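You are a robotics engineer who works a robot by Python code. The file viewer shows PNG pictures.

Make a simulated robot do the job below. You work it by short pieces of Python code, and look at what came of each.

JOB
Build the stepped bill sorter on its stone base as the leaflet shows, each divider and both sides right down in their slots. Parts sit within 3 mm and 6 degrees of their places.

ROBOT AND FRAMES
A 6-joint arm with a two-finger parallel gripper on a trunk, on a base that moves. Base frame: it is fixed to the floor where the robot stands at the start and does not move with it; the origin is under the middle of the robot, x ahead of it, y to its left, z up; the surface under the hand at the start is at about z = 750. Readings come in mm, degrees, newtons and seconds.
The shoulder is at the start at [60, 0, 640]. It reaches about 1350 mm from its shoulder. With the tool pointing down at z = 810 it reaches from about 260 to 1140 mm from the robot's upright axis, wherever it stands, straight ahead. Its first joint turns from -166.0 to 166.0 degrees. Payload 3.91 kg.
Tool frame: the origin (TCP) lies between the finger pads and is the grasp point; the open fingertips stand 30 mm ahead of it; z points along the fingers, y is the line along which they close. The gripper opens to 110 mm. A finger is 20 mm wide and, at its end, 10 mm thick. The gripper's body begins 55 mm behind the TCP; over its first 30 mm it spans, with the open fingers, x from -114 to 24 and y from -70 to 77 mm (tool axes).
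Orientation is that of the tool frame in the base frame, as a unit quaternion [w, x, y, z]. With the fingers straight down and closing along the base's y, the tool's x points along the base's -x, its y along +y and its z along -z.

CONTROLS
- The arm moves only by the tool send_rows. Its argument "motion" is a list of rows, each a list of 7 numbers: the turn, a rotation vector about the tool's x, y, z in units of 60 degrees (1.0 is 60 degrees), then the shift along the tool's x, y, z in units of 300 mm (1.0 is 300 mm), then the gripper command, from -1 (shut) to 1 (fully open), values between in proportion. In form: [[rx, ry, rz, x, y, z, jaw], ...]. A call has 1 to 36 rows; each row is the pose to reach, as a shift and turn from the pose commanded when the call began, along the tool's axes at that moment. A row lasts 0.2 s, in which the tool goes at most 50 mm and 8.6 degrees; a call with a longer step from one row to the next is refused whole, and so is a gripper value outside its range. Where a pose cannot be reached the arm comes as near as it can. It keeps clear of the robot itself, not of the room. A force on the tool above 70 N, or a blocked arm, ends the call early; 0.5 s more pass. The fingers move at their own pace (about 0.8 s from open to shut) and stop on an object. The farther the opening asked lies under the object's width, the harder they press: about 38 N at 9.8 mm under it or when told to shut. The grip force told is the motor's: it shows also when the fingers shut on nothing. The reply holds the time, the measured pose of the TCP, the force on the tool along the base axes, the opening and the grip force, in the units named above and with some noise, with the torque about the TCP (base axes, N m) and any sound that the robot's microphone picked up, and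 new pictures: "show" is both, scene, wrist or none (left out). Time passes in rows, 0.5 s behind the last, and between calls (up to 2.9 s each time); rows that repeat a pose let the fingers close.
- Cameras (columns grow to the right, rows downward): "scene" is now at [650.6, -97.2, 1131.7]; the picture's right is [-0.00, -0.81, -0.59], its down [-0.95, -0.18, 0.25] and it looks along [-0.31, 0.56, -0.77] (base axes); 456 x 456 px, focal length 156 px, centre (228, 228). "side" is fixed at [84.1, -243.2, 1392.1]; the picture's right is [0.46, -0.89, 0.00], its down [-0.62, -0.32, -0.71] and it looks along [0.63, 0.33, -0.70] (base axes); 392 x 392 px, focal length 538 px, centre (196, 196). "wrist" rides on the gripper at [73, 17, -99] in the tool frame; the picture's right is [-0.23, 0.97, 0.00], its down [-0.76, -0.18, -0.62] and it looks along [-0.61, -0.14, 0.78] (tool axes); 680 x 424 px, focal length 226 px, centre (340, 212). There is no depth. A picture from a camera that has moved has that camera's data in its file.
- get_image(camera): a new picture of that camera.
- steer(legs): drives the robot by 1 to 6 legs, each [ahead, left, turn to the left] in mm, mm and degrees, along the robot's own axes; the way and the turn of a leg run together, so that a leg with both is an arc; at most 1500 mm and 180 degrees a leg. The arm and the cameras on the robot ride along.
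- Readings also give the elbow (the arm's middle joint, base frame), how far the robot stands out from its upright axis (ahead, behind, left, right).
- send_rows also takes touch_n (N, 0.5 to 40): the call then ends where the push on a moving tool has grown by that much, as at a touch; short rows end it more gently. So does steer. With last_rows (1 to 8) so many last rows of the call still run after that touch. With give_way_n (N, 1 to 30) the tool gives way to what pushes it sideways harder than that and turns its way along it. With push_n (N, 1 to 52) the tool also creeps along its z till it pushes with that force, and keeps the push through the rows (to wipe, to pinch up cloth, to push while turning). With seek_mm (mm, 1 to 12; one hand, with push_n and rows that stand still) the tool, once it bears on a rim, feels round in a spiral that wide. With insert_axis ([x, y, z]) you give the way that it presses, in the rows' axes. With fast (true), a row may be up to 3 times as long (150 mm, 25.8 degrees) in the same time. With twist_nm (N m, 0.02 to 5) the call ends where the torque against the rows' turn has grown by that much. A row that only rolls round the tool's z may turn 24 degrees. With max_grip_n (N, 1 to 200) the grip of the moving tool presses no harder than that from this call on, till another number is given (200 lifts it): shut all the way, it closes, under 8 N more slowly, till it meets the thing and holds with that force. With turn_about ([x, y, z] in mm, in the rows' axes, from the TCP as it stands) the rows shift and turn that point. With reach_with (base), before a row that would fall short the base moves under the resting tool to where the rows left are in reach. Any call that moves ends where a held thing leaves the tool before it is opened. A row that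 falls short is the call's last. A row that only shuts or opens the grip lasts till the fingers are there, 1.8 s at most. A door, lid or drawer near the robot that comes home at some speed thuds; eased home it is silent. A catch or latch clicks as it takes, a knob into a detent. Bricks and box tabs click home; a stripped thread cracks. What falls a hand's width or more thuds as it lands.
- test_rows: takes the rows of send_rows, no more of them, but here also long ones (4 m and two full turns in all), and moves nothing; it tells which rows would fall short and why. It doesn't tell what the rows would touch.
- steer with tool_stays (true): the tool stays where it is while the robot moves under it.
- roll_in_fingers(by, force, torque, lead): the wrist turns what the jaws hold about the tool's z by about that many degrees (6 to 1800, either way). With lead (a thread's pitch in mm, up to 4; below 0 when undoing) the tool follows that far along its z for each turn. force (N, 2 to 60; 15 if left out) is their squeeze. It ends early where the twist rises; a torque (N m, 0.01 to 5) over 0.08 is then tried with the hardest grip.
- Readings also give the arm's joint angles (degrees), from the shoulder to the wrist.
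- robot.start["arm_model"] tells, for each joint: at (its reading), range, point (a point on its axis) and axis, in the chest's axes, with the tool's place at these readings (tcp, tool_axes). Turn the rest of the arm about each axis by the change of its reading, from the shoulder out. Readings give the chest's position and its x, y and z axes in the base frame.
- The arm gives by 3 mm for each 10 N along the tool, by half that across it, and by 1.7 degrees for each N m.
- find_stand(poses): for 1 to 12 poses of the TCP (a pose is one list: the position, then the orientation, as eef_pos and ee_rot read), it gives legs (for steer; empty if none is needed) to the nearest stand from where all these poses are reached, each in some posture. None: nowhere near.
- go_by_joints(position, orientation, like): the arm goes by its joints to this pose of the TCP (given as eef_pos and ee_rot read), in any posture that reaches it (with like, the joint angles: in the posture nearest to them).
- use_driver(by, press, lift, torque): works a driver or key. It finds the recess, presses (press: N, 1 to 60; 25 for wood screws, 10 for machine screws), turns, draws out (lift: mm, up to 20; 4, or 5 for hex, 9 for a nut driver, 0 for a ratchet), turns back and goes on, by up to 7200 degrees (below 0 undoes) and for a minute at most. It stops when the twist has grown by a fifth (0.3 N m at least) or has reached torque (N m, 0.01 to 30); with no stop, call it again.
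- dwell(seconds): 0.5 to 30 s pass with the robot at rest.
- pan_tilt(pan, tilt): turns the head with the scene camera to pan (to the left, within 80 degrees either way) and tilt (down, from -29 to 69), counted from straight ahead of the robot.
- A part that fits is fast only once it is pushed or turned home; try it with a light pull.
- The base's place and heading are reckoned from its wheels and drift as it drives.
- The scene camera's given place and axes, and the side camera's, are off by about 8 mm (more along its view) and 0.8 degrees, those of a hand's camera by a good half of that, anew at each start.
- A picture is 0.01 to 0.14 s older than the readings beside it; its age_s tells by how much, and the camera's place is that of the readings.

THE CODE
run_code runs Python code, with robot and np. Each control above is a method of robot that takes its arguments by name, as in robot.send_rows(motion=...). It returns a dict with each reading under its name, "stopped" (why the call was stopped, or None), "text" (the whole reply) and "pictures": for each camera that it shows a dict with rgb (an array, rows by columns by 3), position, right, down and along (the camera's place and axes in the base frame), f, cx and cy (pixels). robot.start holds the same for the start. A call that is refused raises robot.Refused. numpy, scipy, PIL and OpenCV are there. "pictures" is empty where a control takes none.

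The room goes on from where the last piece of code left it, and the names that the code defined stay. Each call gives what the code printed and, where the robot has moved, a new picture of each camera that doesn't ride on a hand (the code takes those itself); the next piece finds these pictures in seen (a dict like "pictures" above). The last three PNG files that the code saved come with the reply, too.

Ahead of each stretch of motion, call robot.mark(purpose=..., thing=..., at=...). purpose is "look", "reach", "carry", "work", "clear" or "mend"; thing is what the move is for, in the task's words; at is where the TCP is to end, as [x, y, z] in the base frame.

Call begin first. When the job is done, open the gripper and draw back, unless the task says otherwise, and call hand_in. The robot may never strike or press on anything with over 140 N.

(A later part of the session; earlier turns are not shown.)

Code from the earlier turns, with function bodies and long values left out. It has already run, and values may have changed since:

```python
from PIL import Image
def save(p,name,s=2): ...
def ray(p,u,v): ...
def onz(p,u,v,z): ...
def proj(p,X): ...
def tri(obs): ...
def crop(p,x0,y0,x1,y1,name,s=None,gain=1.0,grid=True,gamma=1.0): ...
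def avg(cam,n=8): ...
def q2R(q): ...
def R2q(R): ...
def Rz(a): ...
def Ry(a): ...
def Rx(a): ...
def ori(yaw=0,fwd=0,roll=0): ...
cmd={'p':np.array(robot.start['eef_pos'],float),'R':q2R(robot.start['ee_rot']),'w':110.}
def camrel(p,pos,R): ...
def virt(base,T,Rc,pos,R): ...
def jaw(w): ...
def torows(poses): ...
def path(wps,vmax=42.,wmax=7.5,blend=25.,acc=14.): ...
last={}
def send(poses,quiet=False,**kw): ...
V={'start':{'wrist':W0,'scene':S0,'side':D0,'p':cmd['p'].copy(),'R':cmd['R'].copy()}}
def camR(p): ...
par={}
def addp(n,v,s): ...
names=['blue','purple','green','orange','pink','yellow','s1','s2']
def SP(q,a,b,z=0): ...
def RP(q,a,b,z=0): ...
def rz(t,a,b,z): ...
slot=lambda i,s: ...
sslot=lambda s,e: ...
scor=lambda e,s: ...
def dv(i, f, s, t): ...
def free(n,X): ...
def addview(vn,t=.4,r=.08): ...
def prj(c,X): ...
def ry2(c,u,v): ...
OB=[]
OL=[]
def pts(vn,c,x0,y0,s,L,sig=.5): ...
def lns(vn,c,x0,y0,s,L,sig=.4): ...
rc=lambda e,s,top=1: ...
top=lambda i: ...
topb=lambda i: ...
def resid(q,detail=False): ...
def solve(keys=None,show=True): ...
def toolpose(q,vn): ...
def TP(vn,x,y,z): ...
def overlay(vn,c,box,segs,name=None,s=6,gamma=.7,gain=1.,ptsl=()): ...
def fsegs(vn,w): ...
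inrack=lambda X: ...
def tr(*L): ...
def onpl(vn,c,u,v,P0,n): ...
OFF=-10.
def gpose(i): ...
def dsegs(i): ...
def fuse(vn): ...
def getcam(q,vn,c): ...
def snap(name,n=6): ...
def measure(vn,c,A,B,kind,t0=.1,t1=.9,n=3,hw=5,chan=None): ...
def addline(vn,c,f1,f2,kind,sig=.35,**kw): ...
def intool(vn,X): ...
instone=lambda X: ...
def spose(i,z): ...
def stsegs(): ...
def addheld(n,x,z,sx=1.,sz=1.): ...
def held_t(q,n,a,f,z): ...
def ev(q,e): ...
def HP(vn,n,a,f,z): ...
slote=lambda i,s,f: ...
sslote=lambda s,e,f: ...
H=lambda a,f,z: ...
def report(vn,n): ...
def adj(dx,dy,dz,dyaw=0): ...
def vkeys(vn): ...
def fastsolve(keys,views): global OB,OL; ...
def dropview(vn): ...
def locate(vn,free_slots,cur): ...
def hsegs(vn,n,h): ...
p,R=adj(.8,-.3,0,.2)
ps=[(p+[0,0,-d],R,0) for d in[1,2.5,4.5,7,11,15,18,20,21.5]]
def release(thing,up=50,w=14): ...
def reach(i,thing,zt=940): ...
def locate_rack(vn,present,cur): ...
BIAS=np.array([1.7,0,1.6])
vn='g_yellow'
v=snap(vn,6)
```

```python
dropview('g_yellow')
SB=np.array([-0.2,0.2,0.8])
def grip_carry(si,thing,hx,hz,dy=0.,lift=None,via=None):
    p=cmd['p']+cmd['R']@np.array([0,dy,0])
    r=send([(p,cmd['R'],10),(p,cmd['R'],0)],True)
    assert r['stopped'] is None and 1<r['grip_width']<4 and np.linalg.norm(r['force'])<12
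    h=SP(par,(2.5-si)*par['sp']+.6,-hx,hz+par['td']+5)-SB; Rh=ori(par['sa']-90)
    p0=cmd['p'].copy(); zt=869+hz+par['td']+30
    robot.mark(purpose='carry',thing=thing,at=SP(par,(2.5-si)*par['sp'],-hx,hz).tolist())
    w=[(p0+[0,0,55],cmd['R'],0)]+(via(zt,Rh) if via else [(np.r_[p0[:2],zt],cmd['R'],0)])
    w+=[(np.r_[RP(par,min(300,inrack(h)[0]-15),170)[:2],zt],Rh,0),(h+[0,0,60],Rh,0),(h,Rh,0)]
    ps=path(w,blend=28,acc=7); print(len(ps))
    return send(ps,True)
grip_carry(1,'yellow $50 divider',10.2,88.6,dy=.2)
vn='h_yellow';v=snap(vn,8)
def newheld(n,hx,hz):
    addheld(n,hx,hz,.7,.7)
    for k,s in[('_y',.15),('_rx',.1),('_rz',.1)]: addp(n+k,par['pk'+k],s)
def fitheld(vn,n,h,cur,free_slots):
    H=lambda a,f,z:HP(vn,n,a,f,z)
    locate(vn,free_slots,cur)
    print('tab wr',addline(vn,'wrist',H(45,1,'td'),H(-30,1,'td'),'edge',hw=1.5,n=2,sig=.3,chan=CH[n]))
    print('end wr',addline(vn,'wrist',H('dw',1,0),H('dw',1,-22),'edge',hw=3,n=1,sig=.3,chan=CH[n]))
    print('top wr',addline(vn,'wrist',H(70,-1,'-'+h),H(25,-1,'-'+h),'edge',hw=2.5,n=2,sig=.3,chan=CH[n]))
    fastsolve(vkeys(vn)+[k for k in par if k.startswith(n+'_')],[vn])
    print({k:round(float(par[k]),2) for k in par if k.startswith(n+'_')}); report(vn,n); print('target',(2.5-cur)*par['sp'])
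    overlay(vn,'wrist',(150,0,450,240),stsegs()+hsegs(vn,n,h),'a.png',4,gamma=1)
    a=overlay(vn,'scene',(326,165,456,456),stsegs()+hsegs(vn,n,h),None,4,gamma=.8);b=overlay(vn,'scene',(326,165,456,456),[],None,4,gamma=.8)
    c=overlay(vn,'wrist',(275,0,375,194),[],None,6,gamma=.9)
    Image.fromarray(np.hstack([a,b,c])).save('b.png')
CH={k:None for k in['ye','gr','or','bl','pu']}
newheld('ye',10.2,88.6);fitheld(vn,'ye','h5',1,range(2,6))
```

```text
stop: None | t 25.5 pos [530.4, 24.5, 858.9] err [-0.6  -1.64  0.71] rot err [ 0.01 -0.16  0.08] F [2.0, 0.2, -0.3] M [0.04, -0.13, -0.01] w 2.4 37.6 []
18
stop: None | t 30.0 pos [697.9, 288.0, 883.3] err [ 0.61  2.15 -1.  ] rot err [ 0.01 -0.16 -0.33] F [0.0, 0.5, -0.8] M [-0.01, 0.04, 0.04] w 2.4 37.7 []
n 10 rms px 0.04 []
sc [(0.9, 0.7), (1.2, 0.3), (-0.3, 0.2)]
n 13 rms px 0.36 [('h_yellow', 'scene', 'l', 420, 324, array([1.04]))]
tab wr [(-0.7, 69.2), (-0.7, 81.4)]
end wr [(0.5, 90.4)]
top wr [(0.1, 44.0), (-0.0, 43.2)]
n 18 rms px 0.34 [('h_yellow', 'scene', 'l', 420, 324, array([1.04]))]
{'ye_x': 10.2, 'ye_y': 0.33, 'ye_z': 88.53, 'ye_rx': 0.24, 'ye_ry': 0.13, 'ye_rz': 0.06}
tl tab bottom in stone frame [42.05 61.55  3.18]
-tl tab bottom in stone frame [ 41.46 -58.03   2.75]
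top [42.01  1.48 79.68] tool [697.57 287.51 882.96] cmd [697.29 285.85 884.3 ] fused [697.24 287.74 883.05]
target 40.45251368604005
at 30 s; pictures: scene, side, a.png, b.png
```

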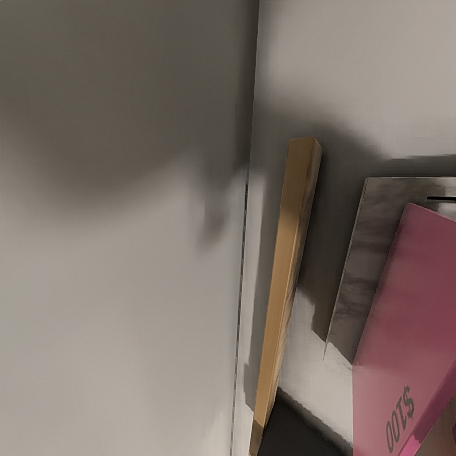

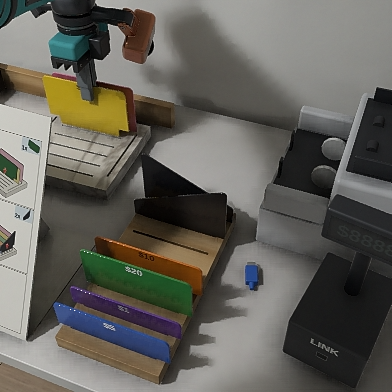

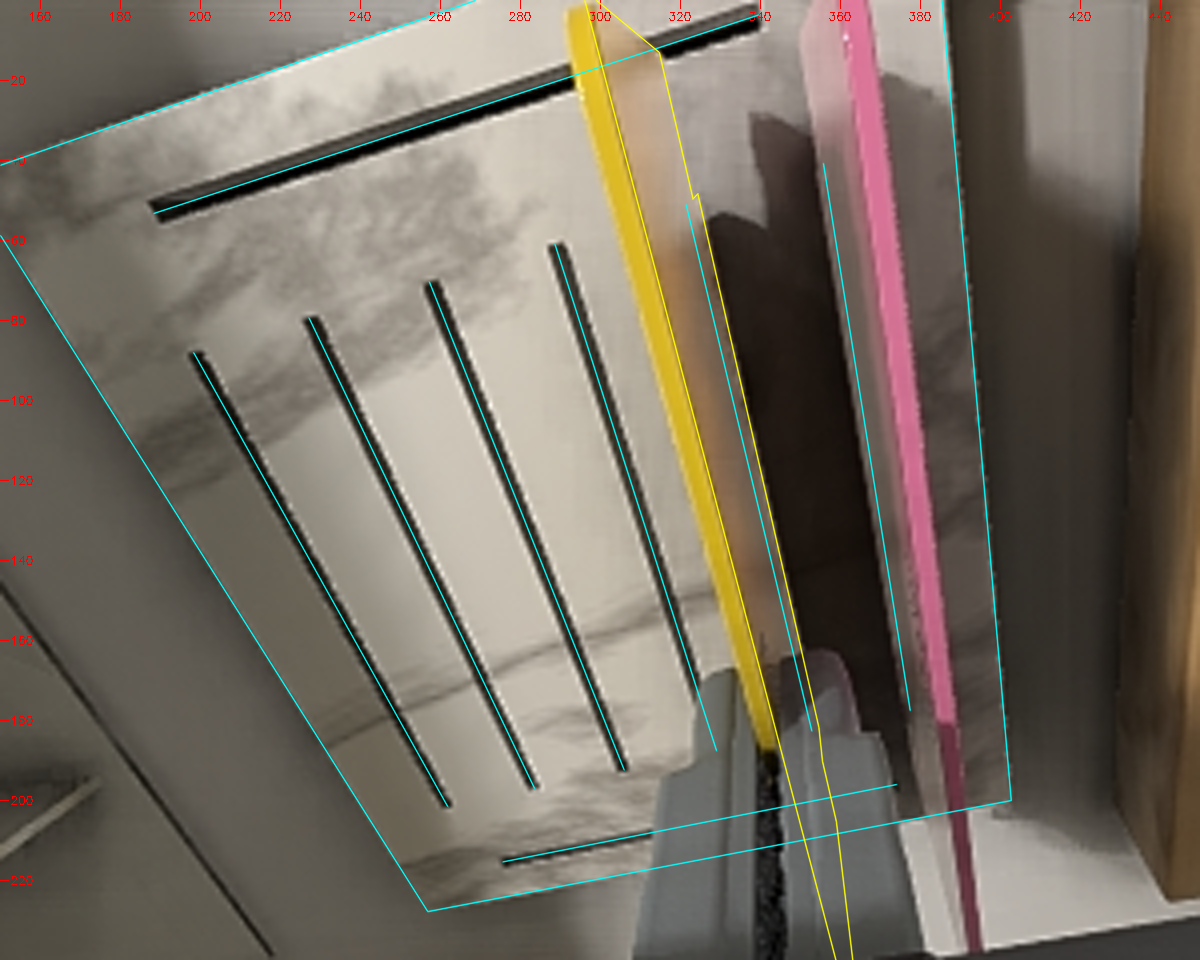

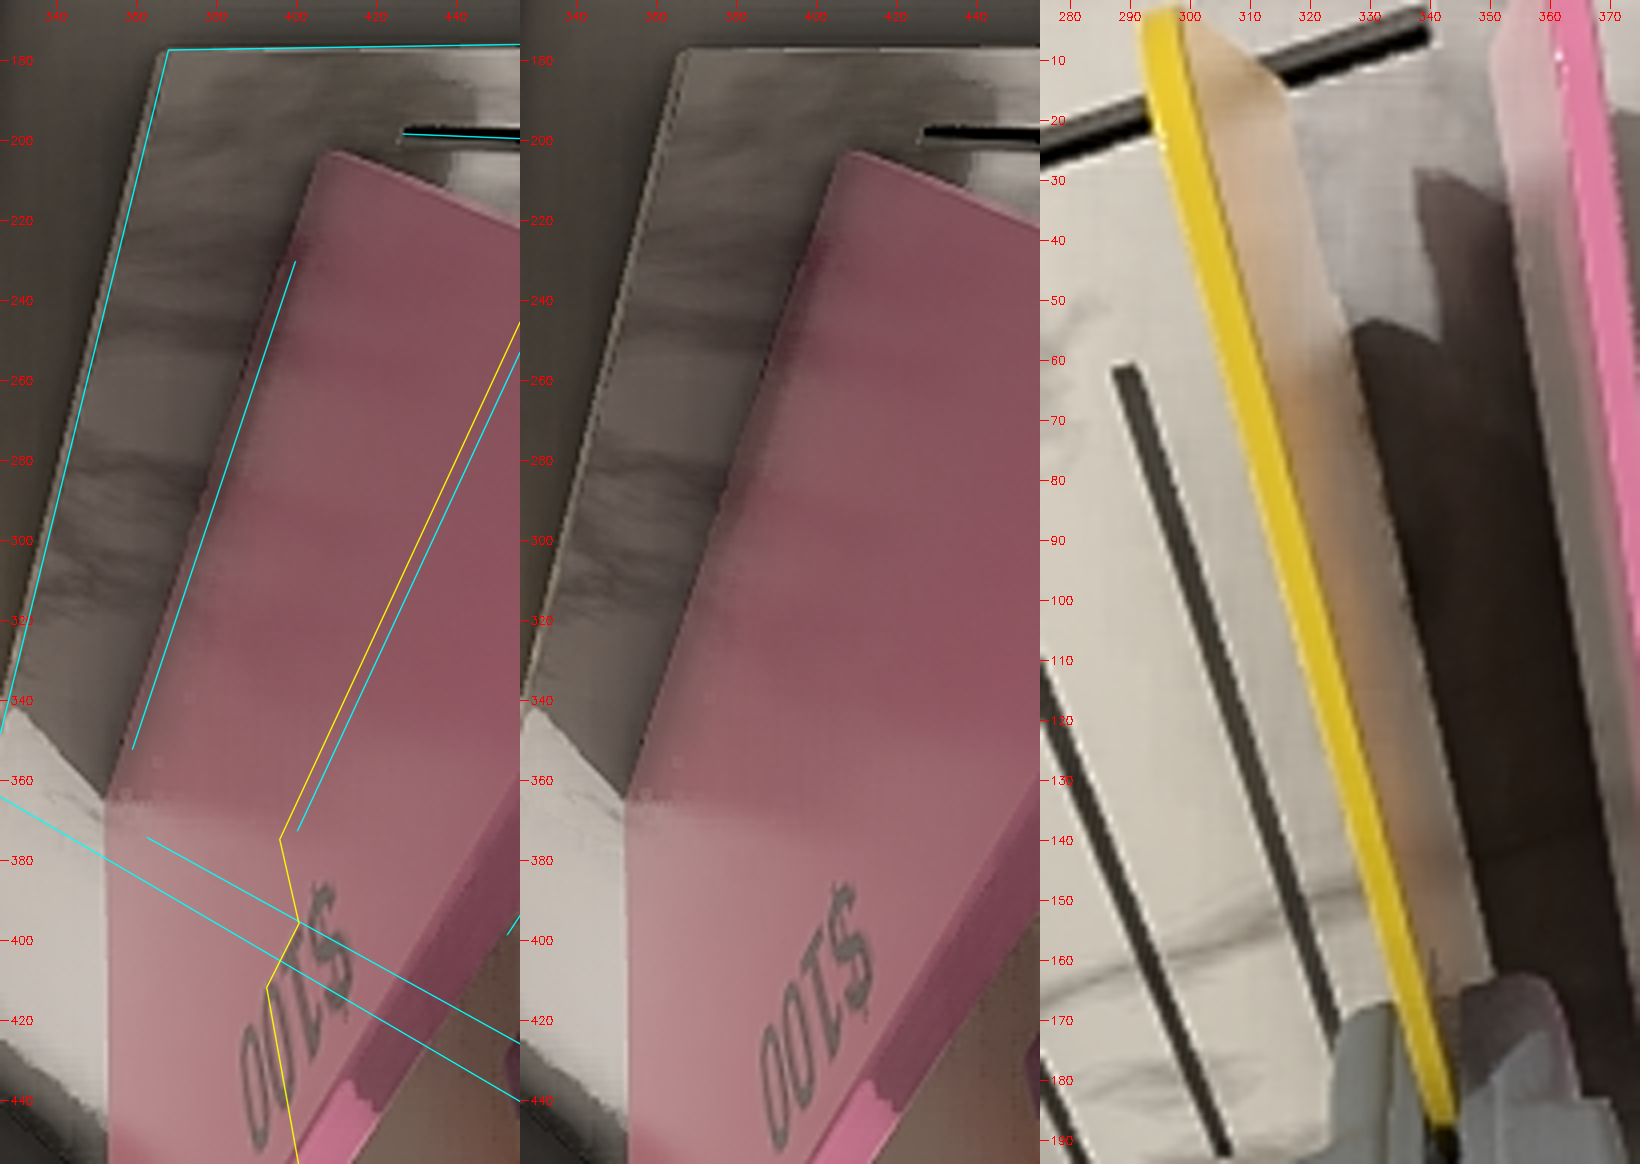

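```python
def locate(vn,free_slots,cur):
    for it in range(2):
        dropview(vn)
        for i in free_slots: addline(vn,'wrist',slot(i,1),slot(i,-1),'dark',hw=7,t0=.05,t1=.7,n=2,sig=.15)
        tc=((2.5-cur)*par['sp']+60.4)/120.8
        if tc>.3: addline(vn,'wrist',sslot(1,-1),sslot(1,1),'dark',hw=9,t0=.03,t1=tc-.2,n=2,sig=.2)
        if tc<.9: addline(vn,'wrist',sslot(1,-1),sslot(1,1),'dark',hw=9,t0=max(tc+.07,.03),t1=min(tc+.17,.98),n=1,sig=.2)
        if it:
            if tc>.45: addline(vn,'wrist',sslot(-1,-1),sslot(-1,1),'dark',hw=4,t0=.03,t1=tc-.42,n=1,sig=.2)
            print('sc',addline(vn,'scene',scor(1,-1),lambda q:SP(q,(2.5-cur)*q['sp']+12,-q['sY']),'edge',hw=2.5,t0=.1,t1=1,n=2,sig=.4))
        fastsolve(vkeys(vn),[vn])
newheld('ye',10.2,88.6);fitheld(vn,'ye','h5',1,range(2,6))
def corr(vn,n,cur):
    a,b=[instone(HP(vn,n,s,0,'td')(par)) for s in('tl','-tl')]; m=(a+b)/2
    return (2.5-cur)*par['sp']-.15-m[0],-m[1],m[2],np.degrees((a[0]-b[0])/(a[1]-b[1]))
print(corr(vn,'ye',1))
```

```text
n 11 rms px 0.04 []
sc [(-0.0, 75.8)]
n 13 rms px 0.07 []
tab wr [(-0.7, 69.2), (-0.7, 81.4)]
end wr [(0.5, 90.4)]
top wr [(0.1, 44.0), (-0.0, 43.2)]
n 18 rms px 0.15 []
{'ye_x': 10.2, 'ye_y': 0.33, 'ye_z': 88.53, 'ye_rx': 0.24, 'ye_ry': 0.13, 'ye_rz': 0.06}
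tl tab bottom in stone frame [41.9  61.67  3.17]
-tl tab bottom in stone frame [ 41.48 -57.91   2.65]
top [41.88  1.54 79.62] tool [697.43 287.53 882.89] cmd [697.29 285.85 884.3 ] fused [697.24 287.74 883.05]
target 40.45251368604005
(np.float64(-1.382959203465056), np.float64(-1.8778934307859103), np.float64(2.905787337461561), np.float64(0.20085191024766177))
at 30 s; pictures: a.png, b.png
```

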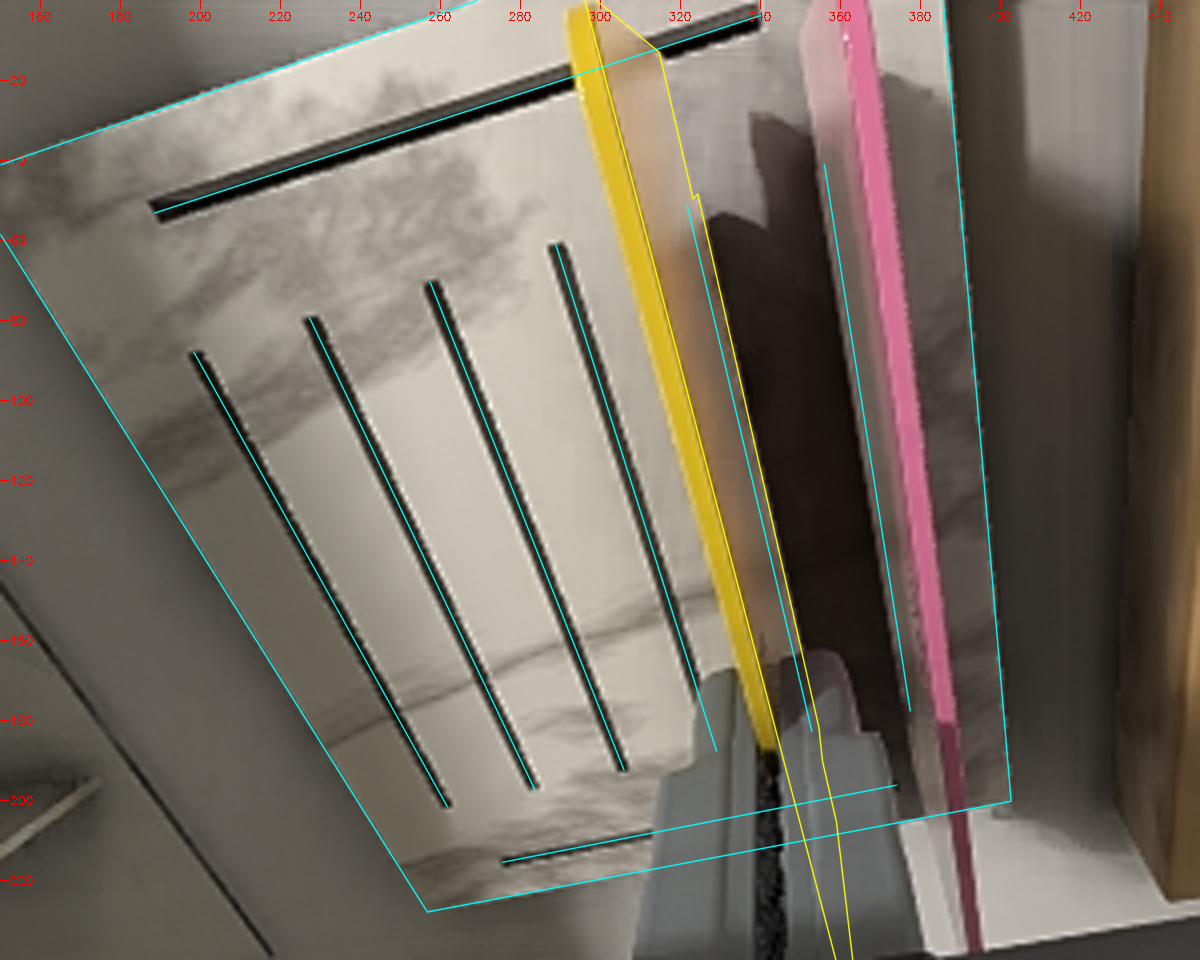

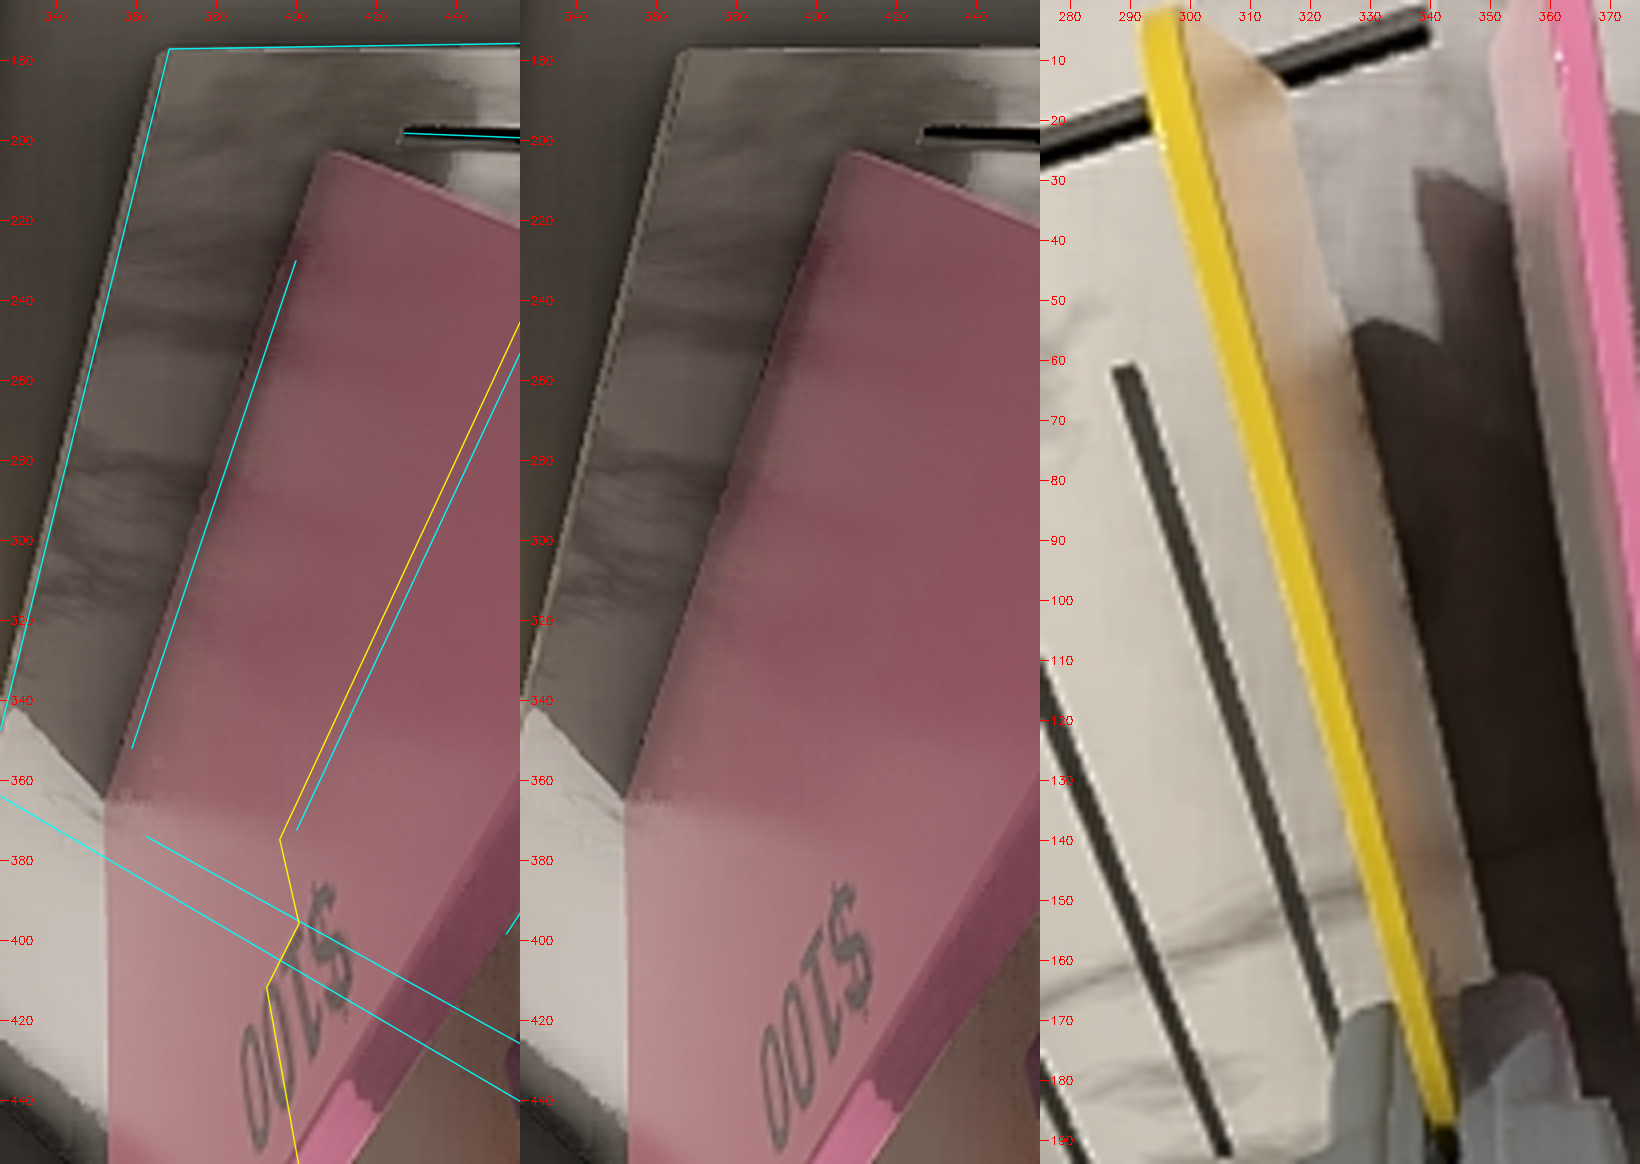

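```python
vn='h_yellow2';v=snap(vn,6);locate(vn,range(2,6),1);c=corr(vn,'ye',1);print(np.array(c),v['wrist']['position'],V['h_yellow']['wrist']['position'])
def insert(c,touch=5):
    dx,dy,hgt,dyaw=c
    p,R=adj(dx,dy,0,dyaw); z0=last['eef_pos'][2]
    ds=[max(hgt-2.5,.3),max(hgt-1.2,.6)]+[hgt+d for d in[0,1.5,4,8,12,15,17,19]]
    r=send([(p+[0,0,-d],R,0) for d in ds],True,touch_n=touch)
    sunk=z0-r['eef_pos'][2]
    if r['stopped']: cmd['R']=R; cmd['p']=np.r_[p[:2],r['eef_pos'][2]-max(0,r['force'][2]+.6)*.3]
    print('depth in slot',sunk-hgt); return sunk-hgt
insert(c)
vn='i_yellow';v=snap(vn,6);locate(vn,range(2,6),1);report(vn,'ye');dropview(vn)
overlay(vn,'wrist',(150,0,450,240),stsegs()+hsegs(vn,'ye','h5'),'a.png',4,gamma=1)
```

```text
n 11 rms px 0.04 []
sc [(-0.0, 76.2)]
n 13 rms px 0.07 []
[-1.39 -1.87  2.92  0.21] [702.8 361.7 982. ] [702.8 361.7 982. ]
stop: stopped in row 8: the force on the tool changed by as much as was asked; the commanded pose now lies on the row's line, as far along as the tool got | t 32.1 pos [696.2, 284.5, 875.9] err [ 0.03  0.69 13.52] rot err [0.32 0.02 0.04] F [-1.0, 1.4, -0.3] M [0.05, 0.02, 0.01] w 2.4 38.0 []
depth in slot 4.476213957894686
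n 10 rms px 0.04 []
sc [(-0.4, 47.2)]
n 12 rms px 0.1 []
tl tab bottom in stone frame [39.77 59.02 -4.01]
-tl tab bottom in stone frame [ 40.39 -60.57  -4.84]
top [40.48 -1.3  72.29] tool [696.6  284.47 875.54] cmd [696.17 283.81 875.81] fused [696.75 284.46 875.27]
at 32 s; pictures: scene, side, a.png
```

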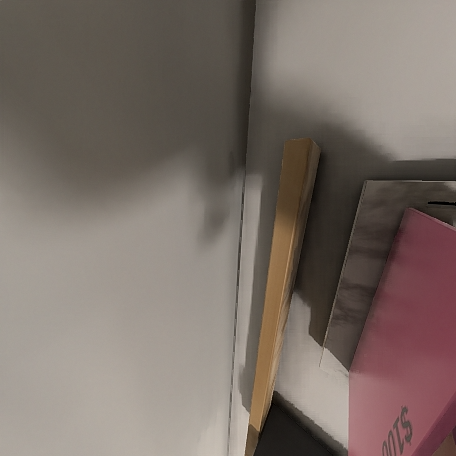

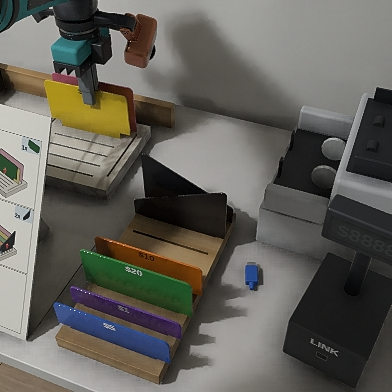

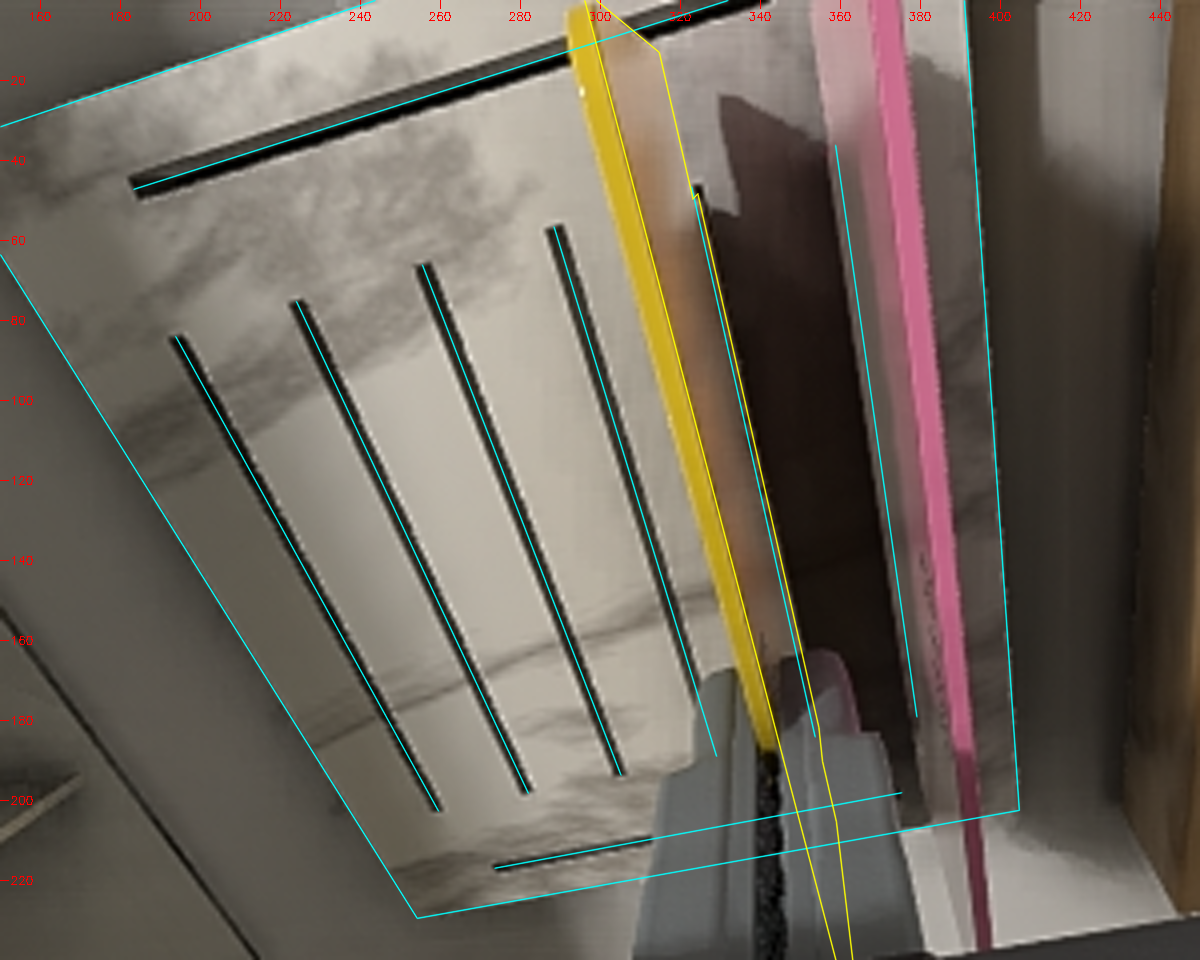

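```python
def finish(dx,dy,depth,dyaw,touch=8):
    p,R=adj(dx,dy,0,dyaw); z0=last['eef_pos'][2]; rem=16.3-depth
    ds=[.3]+list(np.arange(1.5,rem+3.6,2.))
    r=send([(p+[0,0,-d],R,0) for d in ds],True,touch_n=touch)
    if r['stopped']: cmd['R']=R; cmd['p']=np.r_[p[:2],r['eef_pos'][2]-max(0,r['force'][2]+.6)*.3]
    print('depth',depth+z0-r['eef_pos'][2])
finish(.1,.8,4.4,-.15)
vn='i_yellow2';v=snap(vn,6);locate(vn,range(2,6),1);report(vn,'ye');dropview(vn)
overlay(vn,'wrist',(150,0,450,240),stsegs()+hsegs(vn,'ye','h5'),'a.png',4,gamma=1)
crop(v['side'],35,45,165,200,'b.png',7)
```

```text
stop: None | t 34.0 pos [696.0, 283.9, 863.5] err [-0.16 -0.72  1.19] rot err [0.32 0.02 0.19] F [0.9, 0.7, -0.8] M [0.07, -0.04, -0.02] w 2.4 38.2 []
depth 16.799999999999955
n 10 rms px 0.05 []
sc [(-0.0, 103.5)]
n 12 rms px 0.06 []
tl tab bottom in stone frame [ 40.34  59.51 -16.5 ]
-tl tab bottom in stone frame [ 40.79 -60.07 -17.34]
top [40.92 -0.82 59.79] tool [696.94 285.   863.04] cmd [696.16 284.62 862.31] fused [696.61 284.84 863.  ]
at 34 s; pictures: scene, side, a.png, b.png
```

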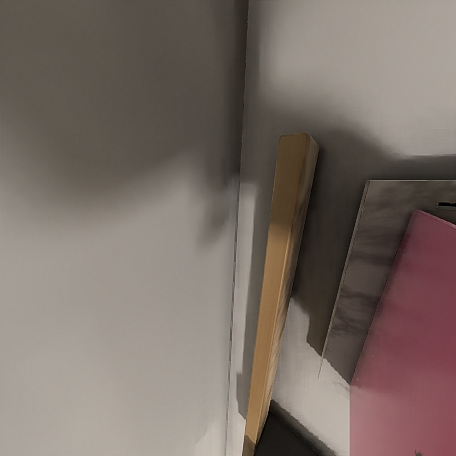

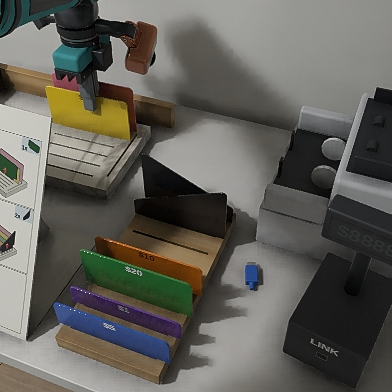

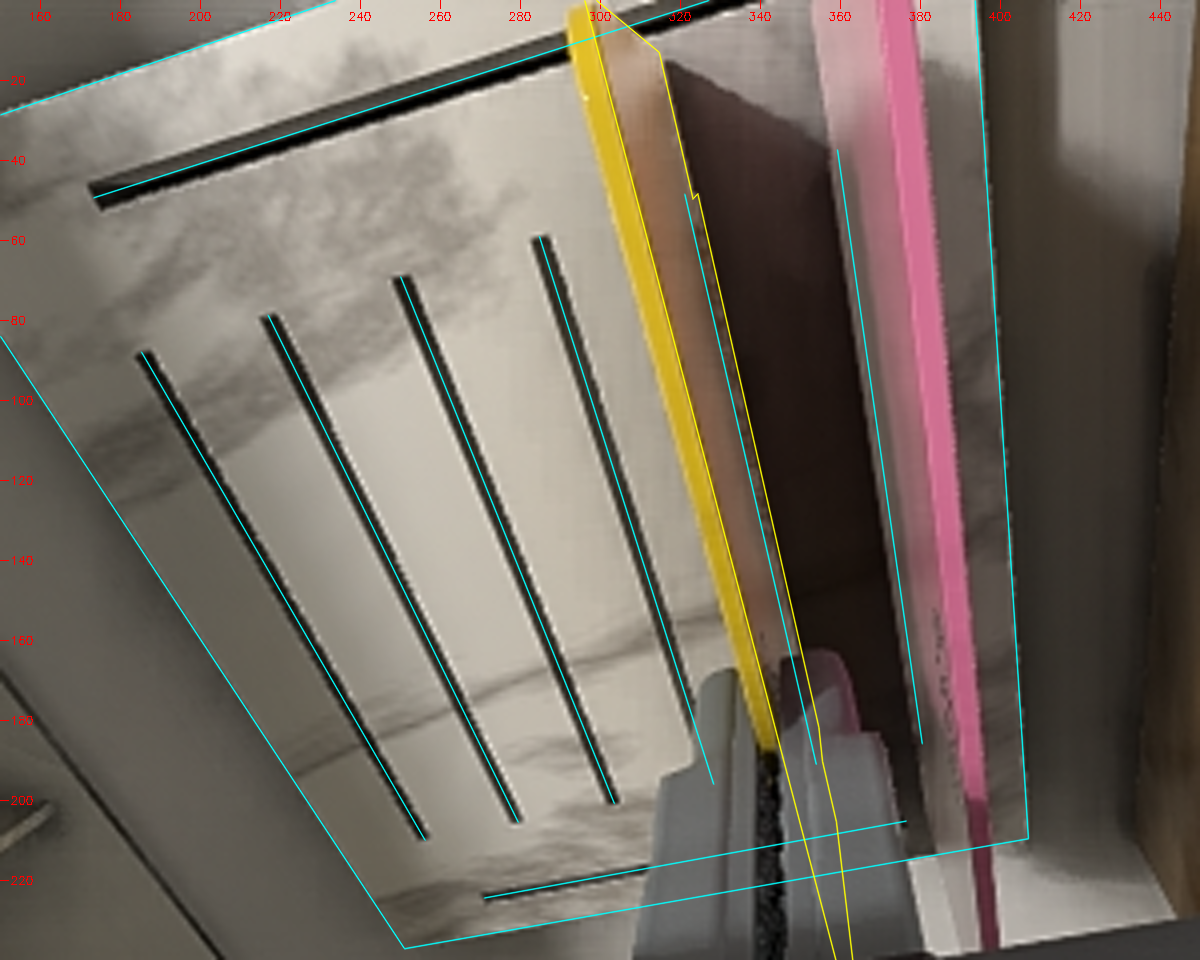

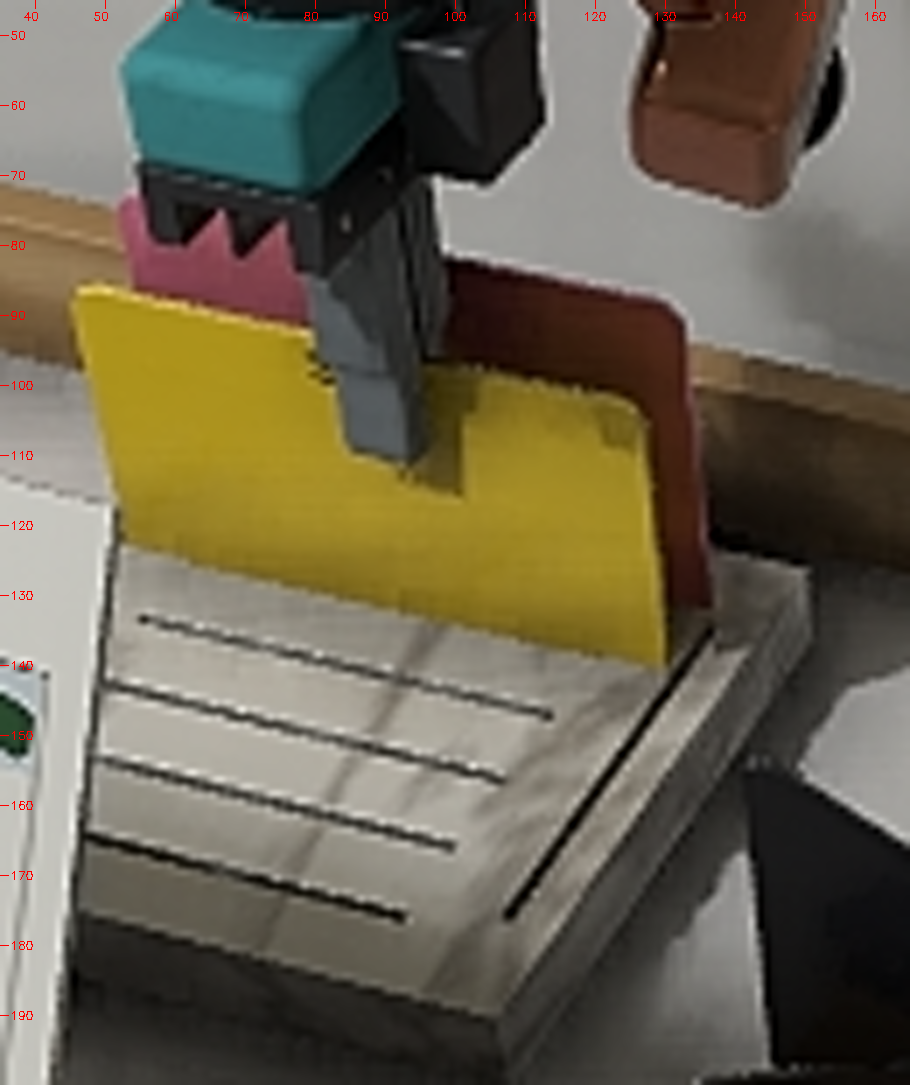

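```python
p,R=cmd['p'].copy(),cmd['R']
r=send([(p+[0,0,-d],R,0) for d in[1.5,2.5,3.2]],True)
vn='i_yellow3';v=snap(vn,6);locate(vn,range(2,6),1);report(vn,'ye');dropview(vn)
hh={0:'h4',1:'h5',2:'h2',3:'h3',4:'h0',5:'h1'}
def psegs(i,f=0):
    x=(2.5-i)*par['sp']+f*1.4; Q=[SP(par,x,s*par['dw'],t*par[hh[i]]) for s,t in[(1,0),(1,1),(-1,1),(-1,0)]]
    return list(zip(Q,Q[1:]+Q[:1]))
overlay(vn,'wrist',(150,0,450,240),stsegs()+hsegs(vn,'ye','h5'),'a.png',4,gamma=1)
overlay(vn,'side',(35,55,165,160),psegs(0,1)+psegs(1,1),'b.png',9)
overlay('g_yellow','scene',(135,310,310,456),psegs(0,-1)+stsegs(),'c.png',7)
```

```text
stop: None | t 34.8 pos [695.6, 284.2, 863.2] err [-0.56 -0.42  4.09] rot err [ 0.09 -0.08  0.19] F [0.0, 2.2, 6.6] M [-0.13, -0.01, -0.03] w 2.4 38.0 []
n 10 rms px 0.05 []
sc [(0.0, 93.7)]
n 12 rms px 0.05 []
tl tab bottom in stone frame [ 40.27  59.45 -17.2 ]
-tl tab bottom in stone frame [ 40.75 -60.13 -17.54]
top [40.69 -0.56 59.34] tool [696.6  285.33 862.63] cmd [696.16 284.62 859.11] fused [696.38 285.03 862.64]
at 35 s; pictures: scene, side, a.png, b.png, c.png
```

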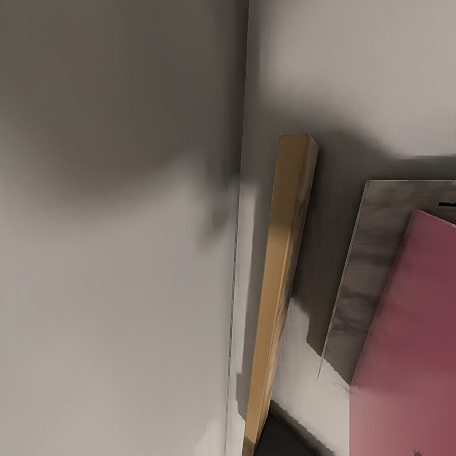

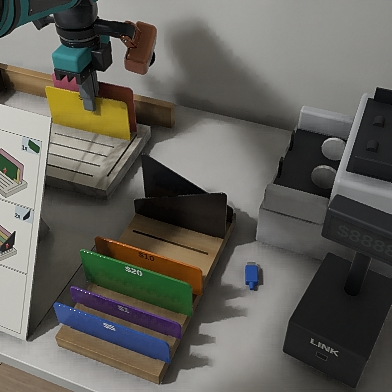

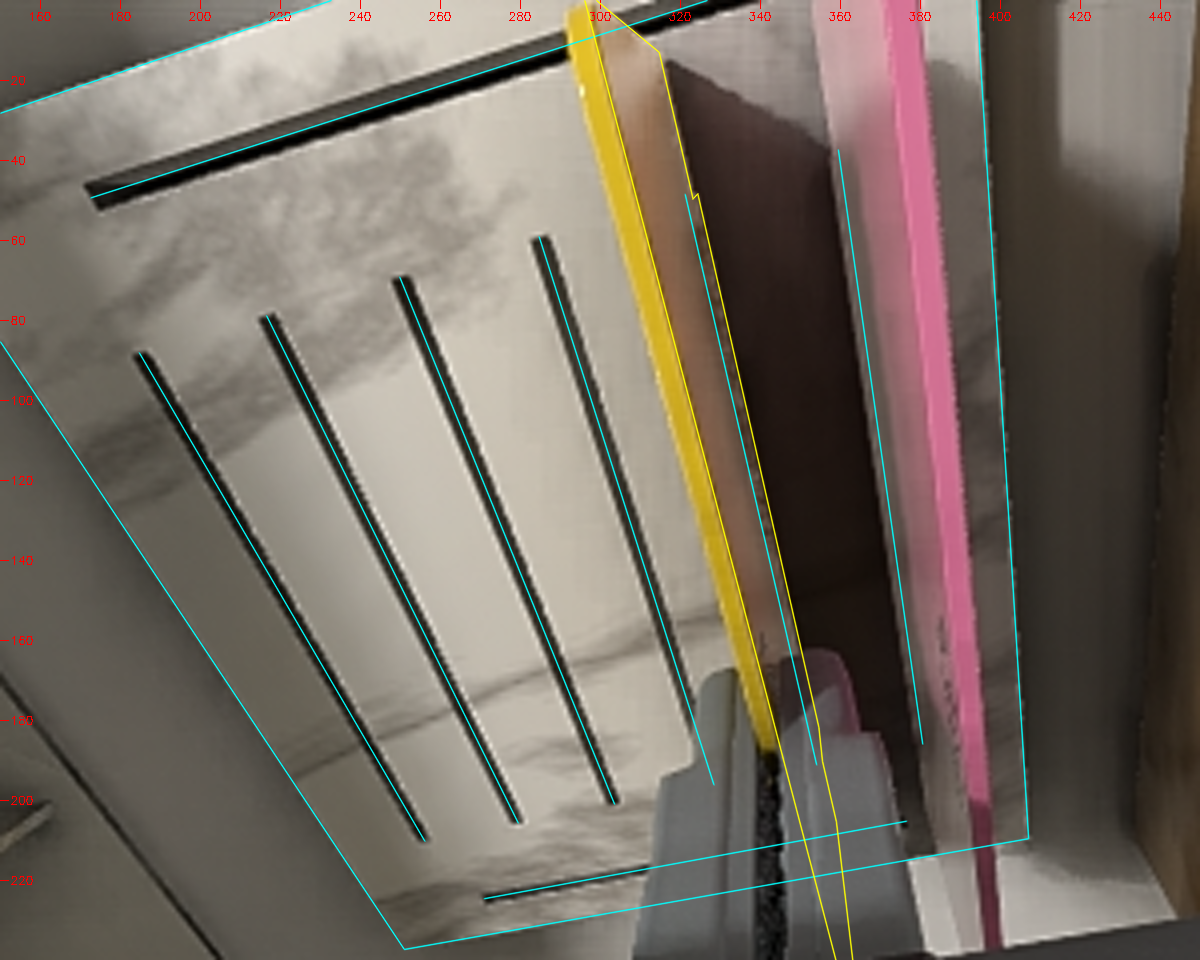

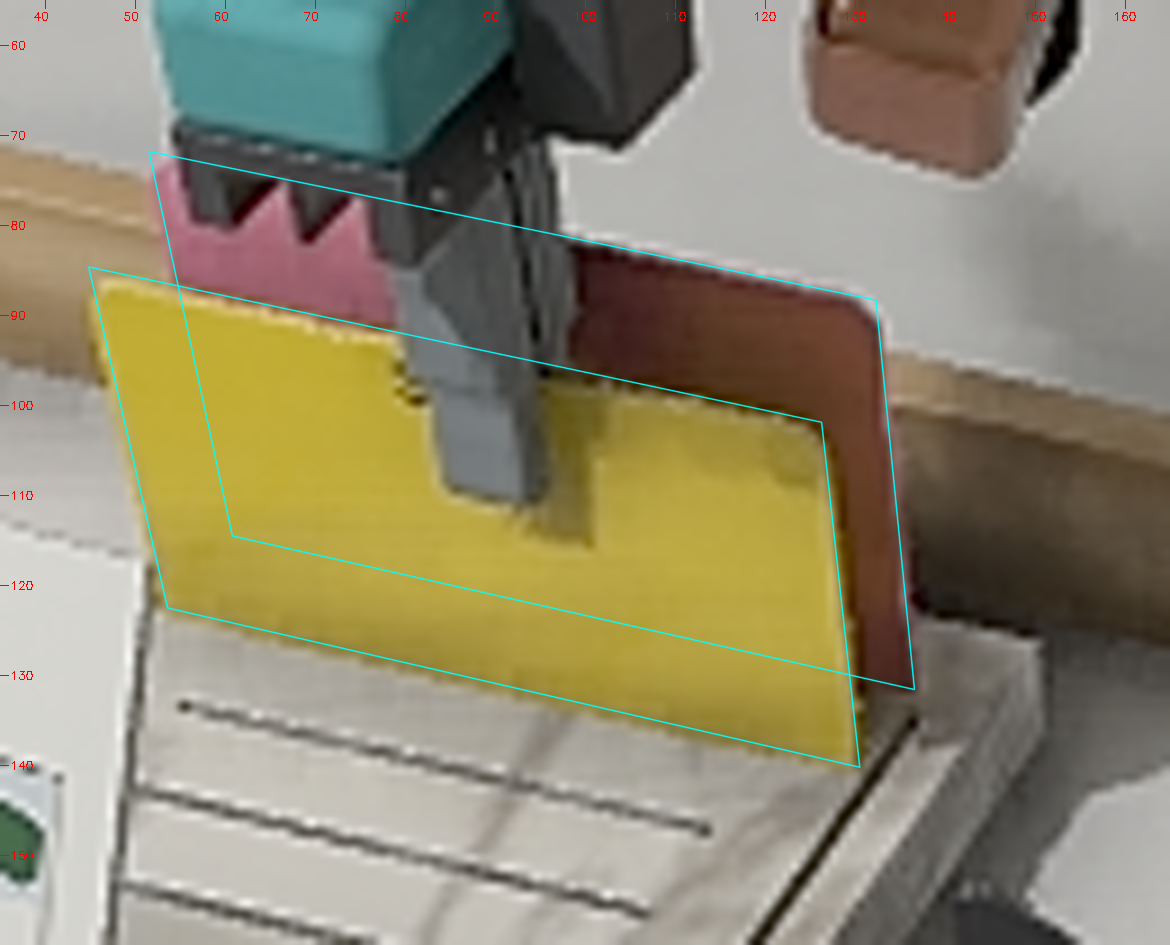

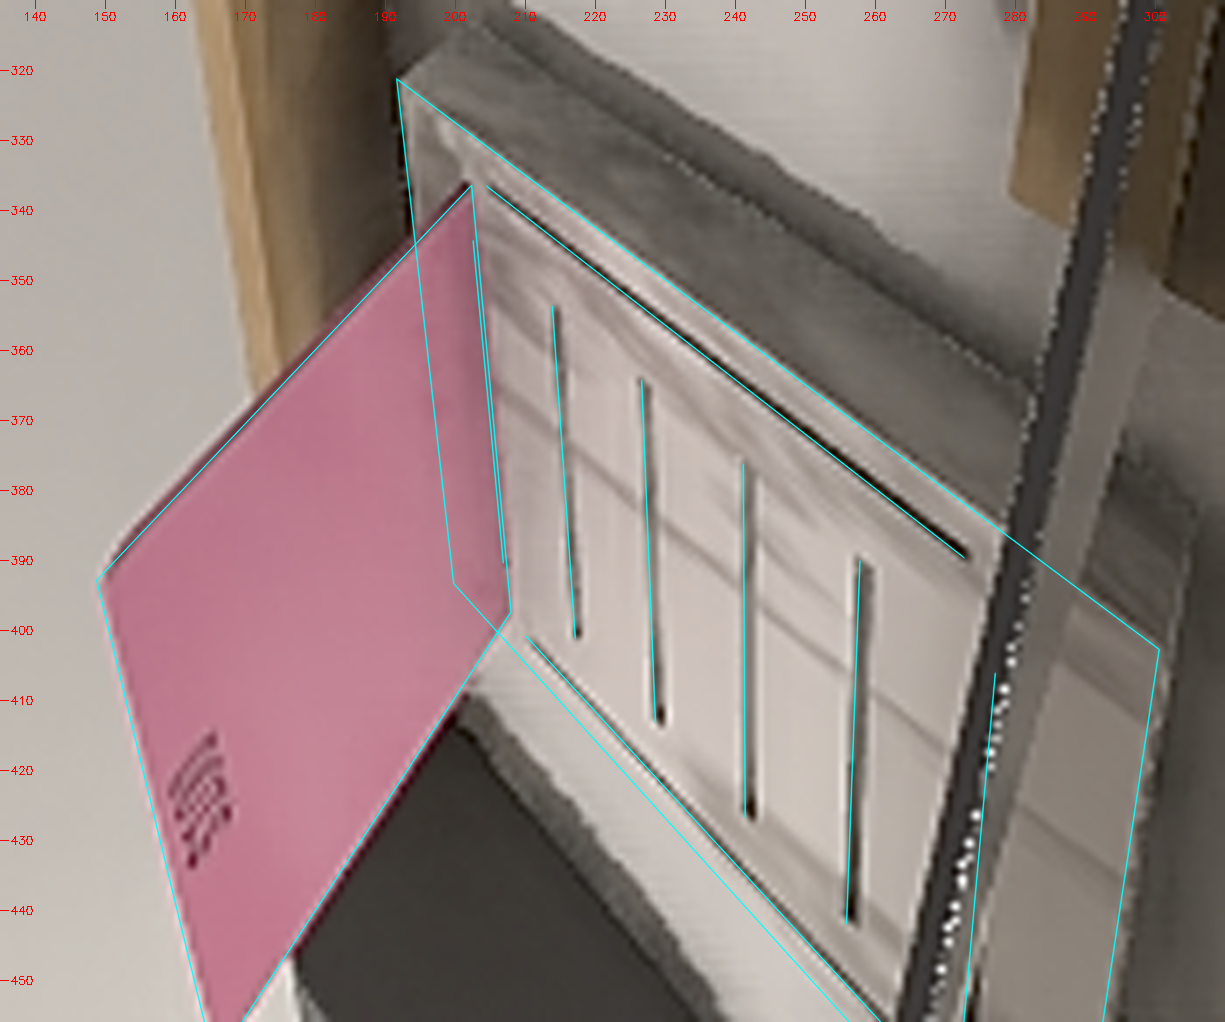

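```python
def release(thing,up=50,w=14):
    rel=np.clip((last['force'][2]+.6)*.4,0,4); p=cmd['p']+[0,0,rel]; t=p+[0,0,up]
    robot.mark(purpose='clear',thing=thing,at=t.tolist())
    ps=[(p,cmd['R'],w)]*2+[(p+[0,0,up*s],cmd['R'],w) for s in(.15,.48,.83,1)]
    return send(ps,True)
release('yellow $50 divider')
v=snap('r_yellow',4)
BIAS=np.array([1.3,-.3,1.7])
reach(2,'green $20 divider')
vn='g_green';v=snap(vn,6);locate_rack(vn,[0,1,2,3],2)
overlay(vn,'wrist',(150,0,580,280),fsegs(vn,last['grip_width'])+sum([dsegs(i) for i in [0,1,2,3]],[]),'a.png',3)
```

```text
stop: None | t 36.4 pos [696.3, 284.2, 910.6] err [ 0.14 -0.42 -1.39] rot err [-0.08 -0.09  0.19] F [-0.5, 0.2, 0.5] M [-0.02, 0.0, -0.05] w 14.3 0.1 []
stop: None | t 40.9 pos [424.0, 17.2, 842.4] err [ 0.54  1.64 -2.64] rot err [-0.01  0.16 -0.  ] F [0.0, 0.4, 0.3] M [-0.02, 0.0, 0.0] w 20.2 0.0 []
n 8 rms px 1.11 [('g_green', 'wrist', 'l', 218, 159, array([2.09])), ('g_green', 'wrist', 'l', 247, 207, array([1.88])), ('g_green', 'wrist', 'l', 272, 125, array([-1.])), ('g_green', 'wrist', 'l', 284, 153, array([-0.96]))]
blue [(2.0, 1.8), (1.8, 1.8)]
purple [(-1.0, 4.3), (-1.0, 4.0)]
green [(1.1, 8.8), (-0.1, 5.3)]
orange [(0.2, 5.8), (0.1, 5.2)]
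n 8 rms px 1.08 [('g_green', 'wrist', 'l', 217, 159, array([1.7])), ('g_green', 'wrist', 'l', 247, 207, array([1.57])), ('g_green', 'wrist', 'l', 272, 125, array([-1.29])), ('g_green', 'wrist', 'l', 284, 153, array([-1.21]))]
in tool [array([86.92, -0.72, 71.03]), array([87.01, -0.78,  0.62]), array([-72.2 ,  -0.69,  70.85]), array([-72.12,  -0.75,   0.44])]
bias [ 1.98  2.34 -2.78]
at 41 s; pictures: scene, side, a.png
```

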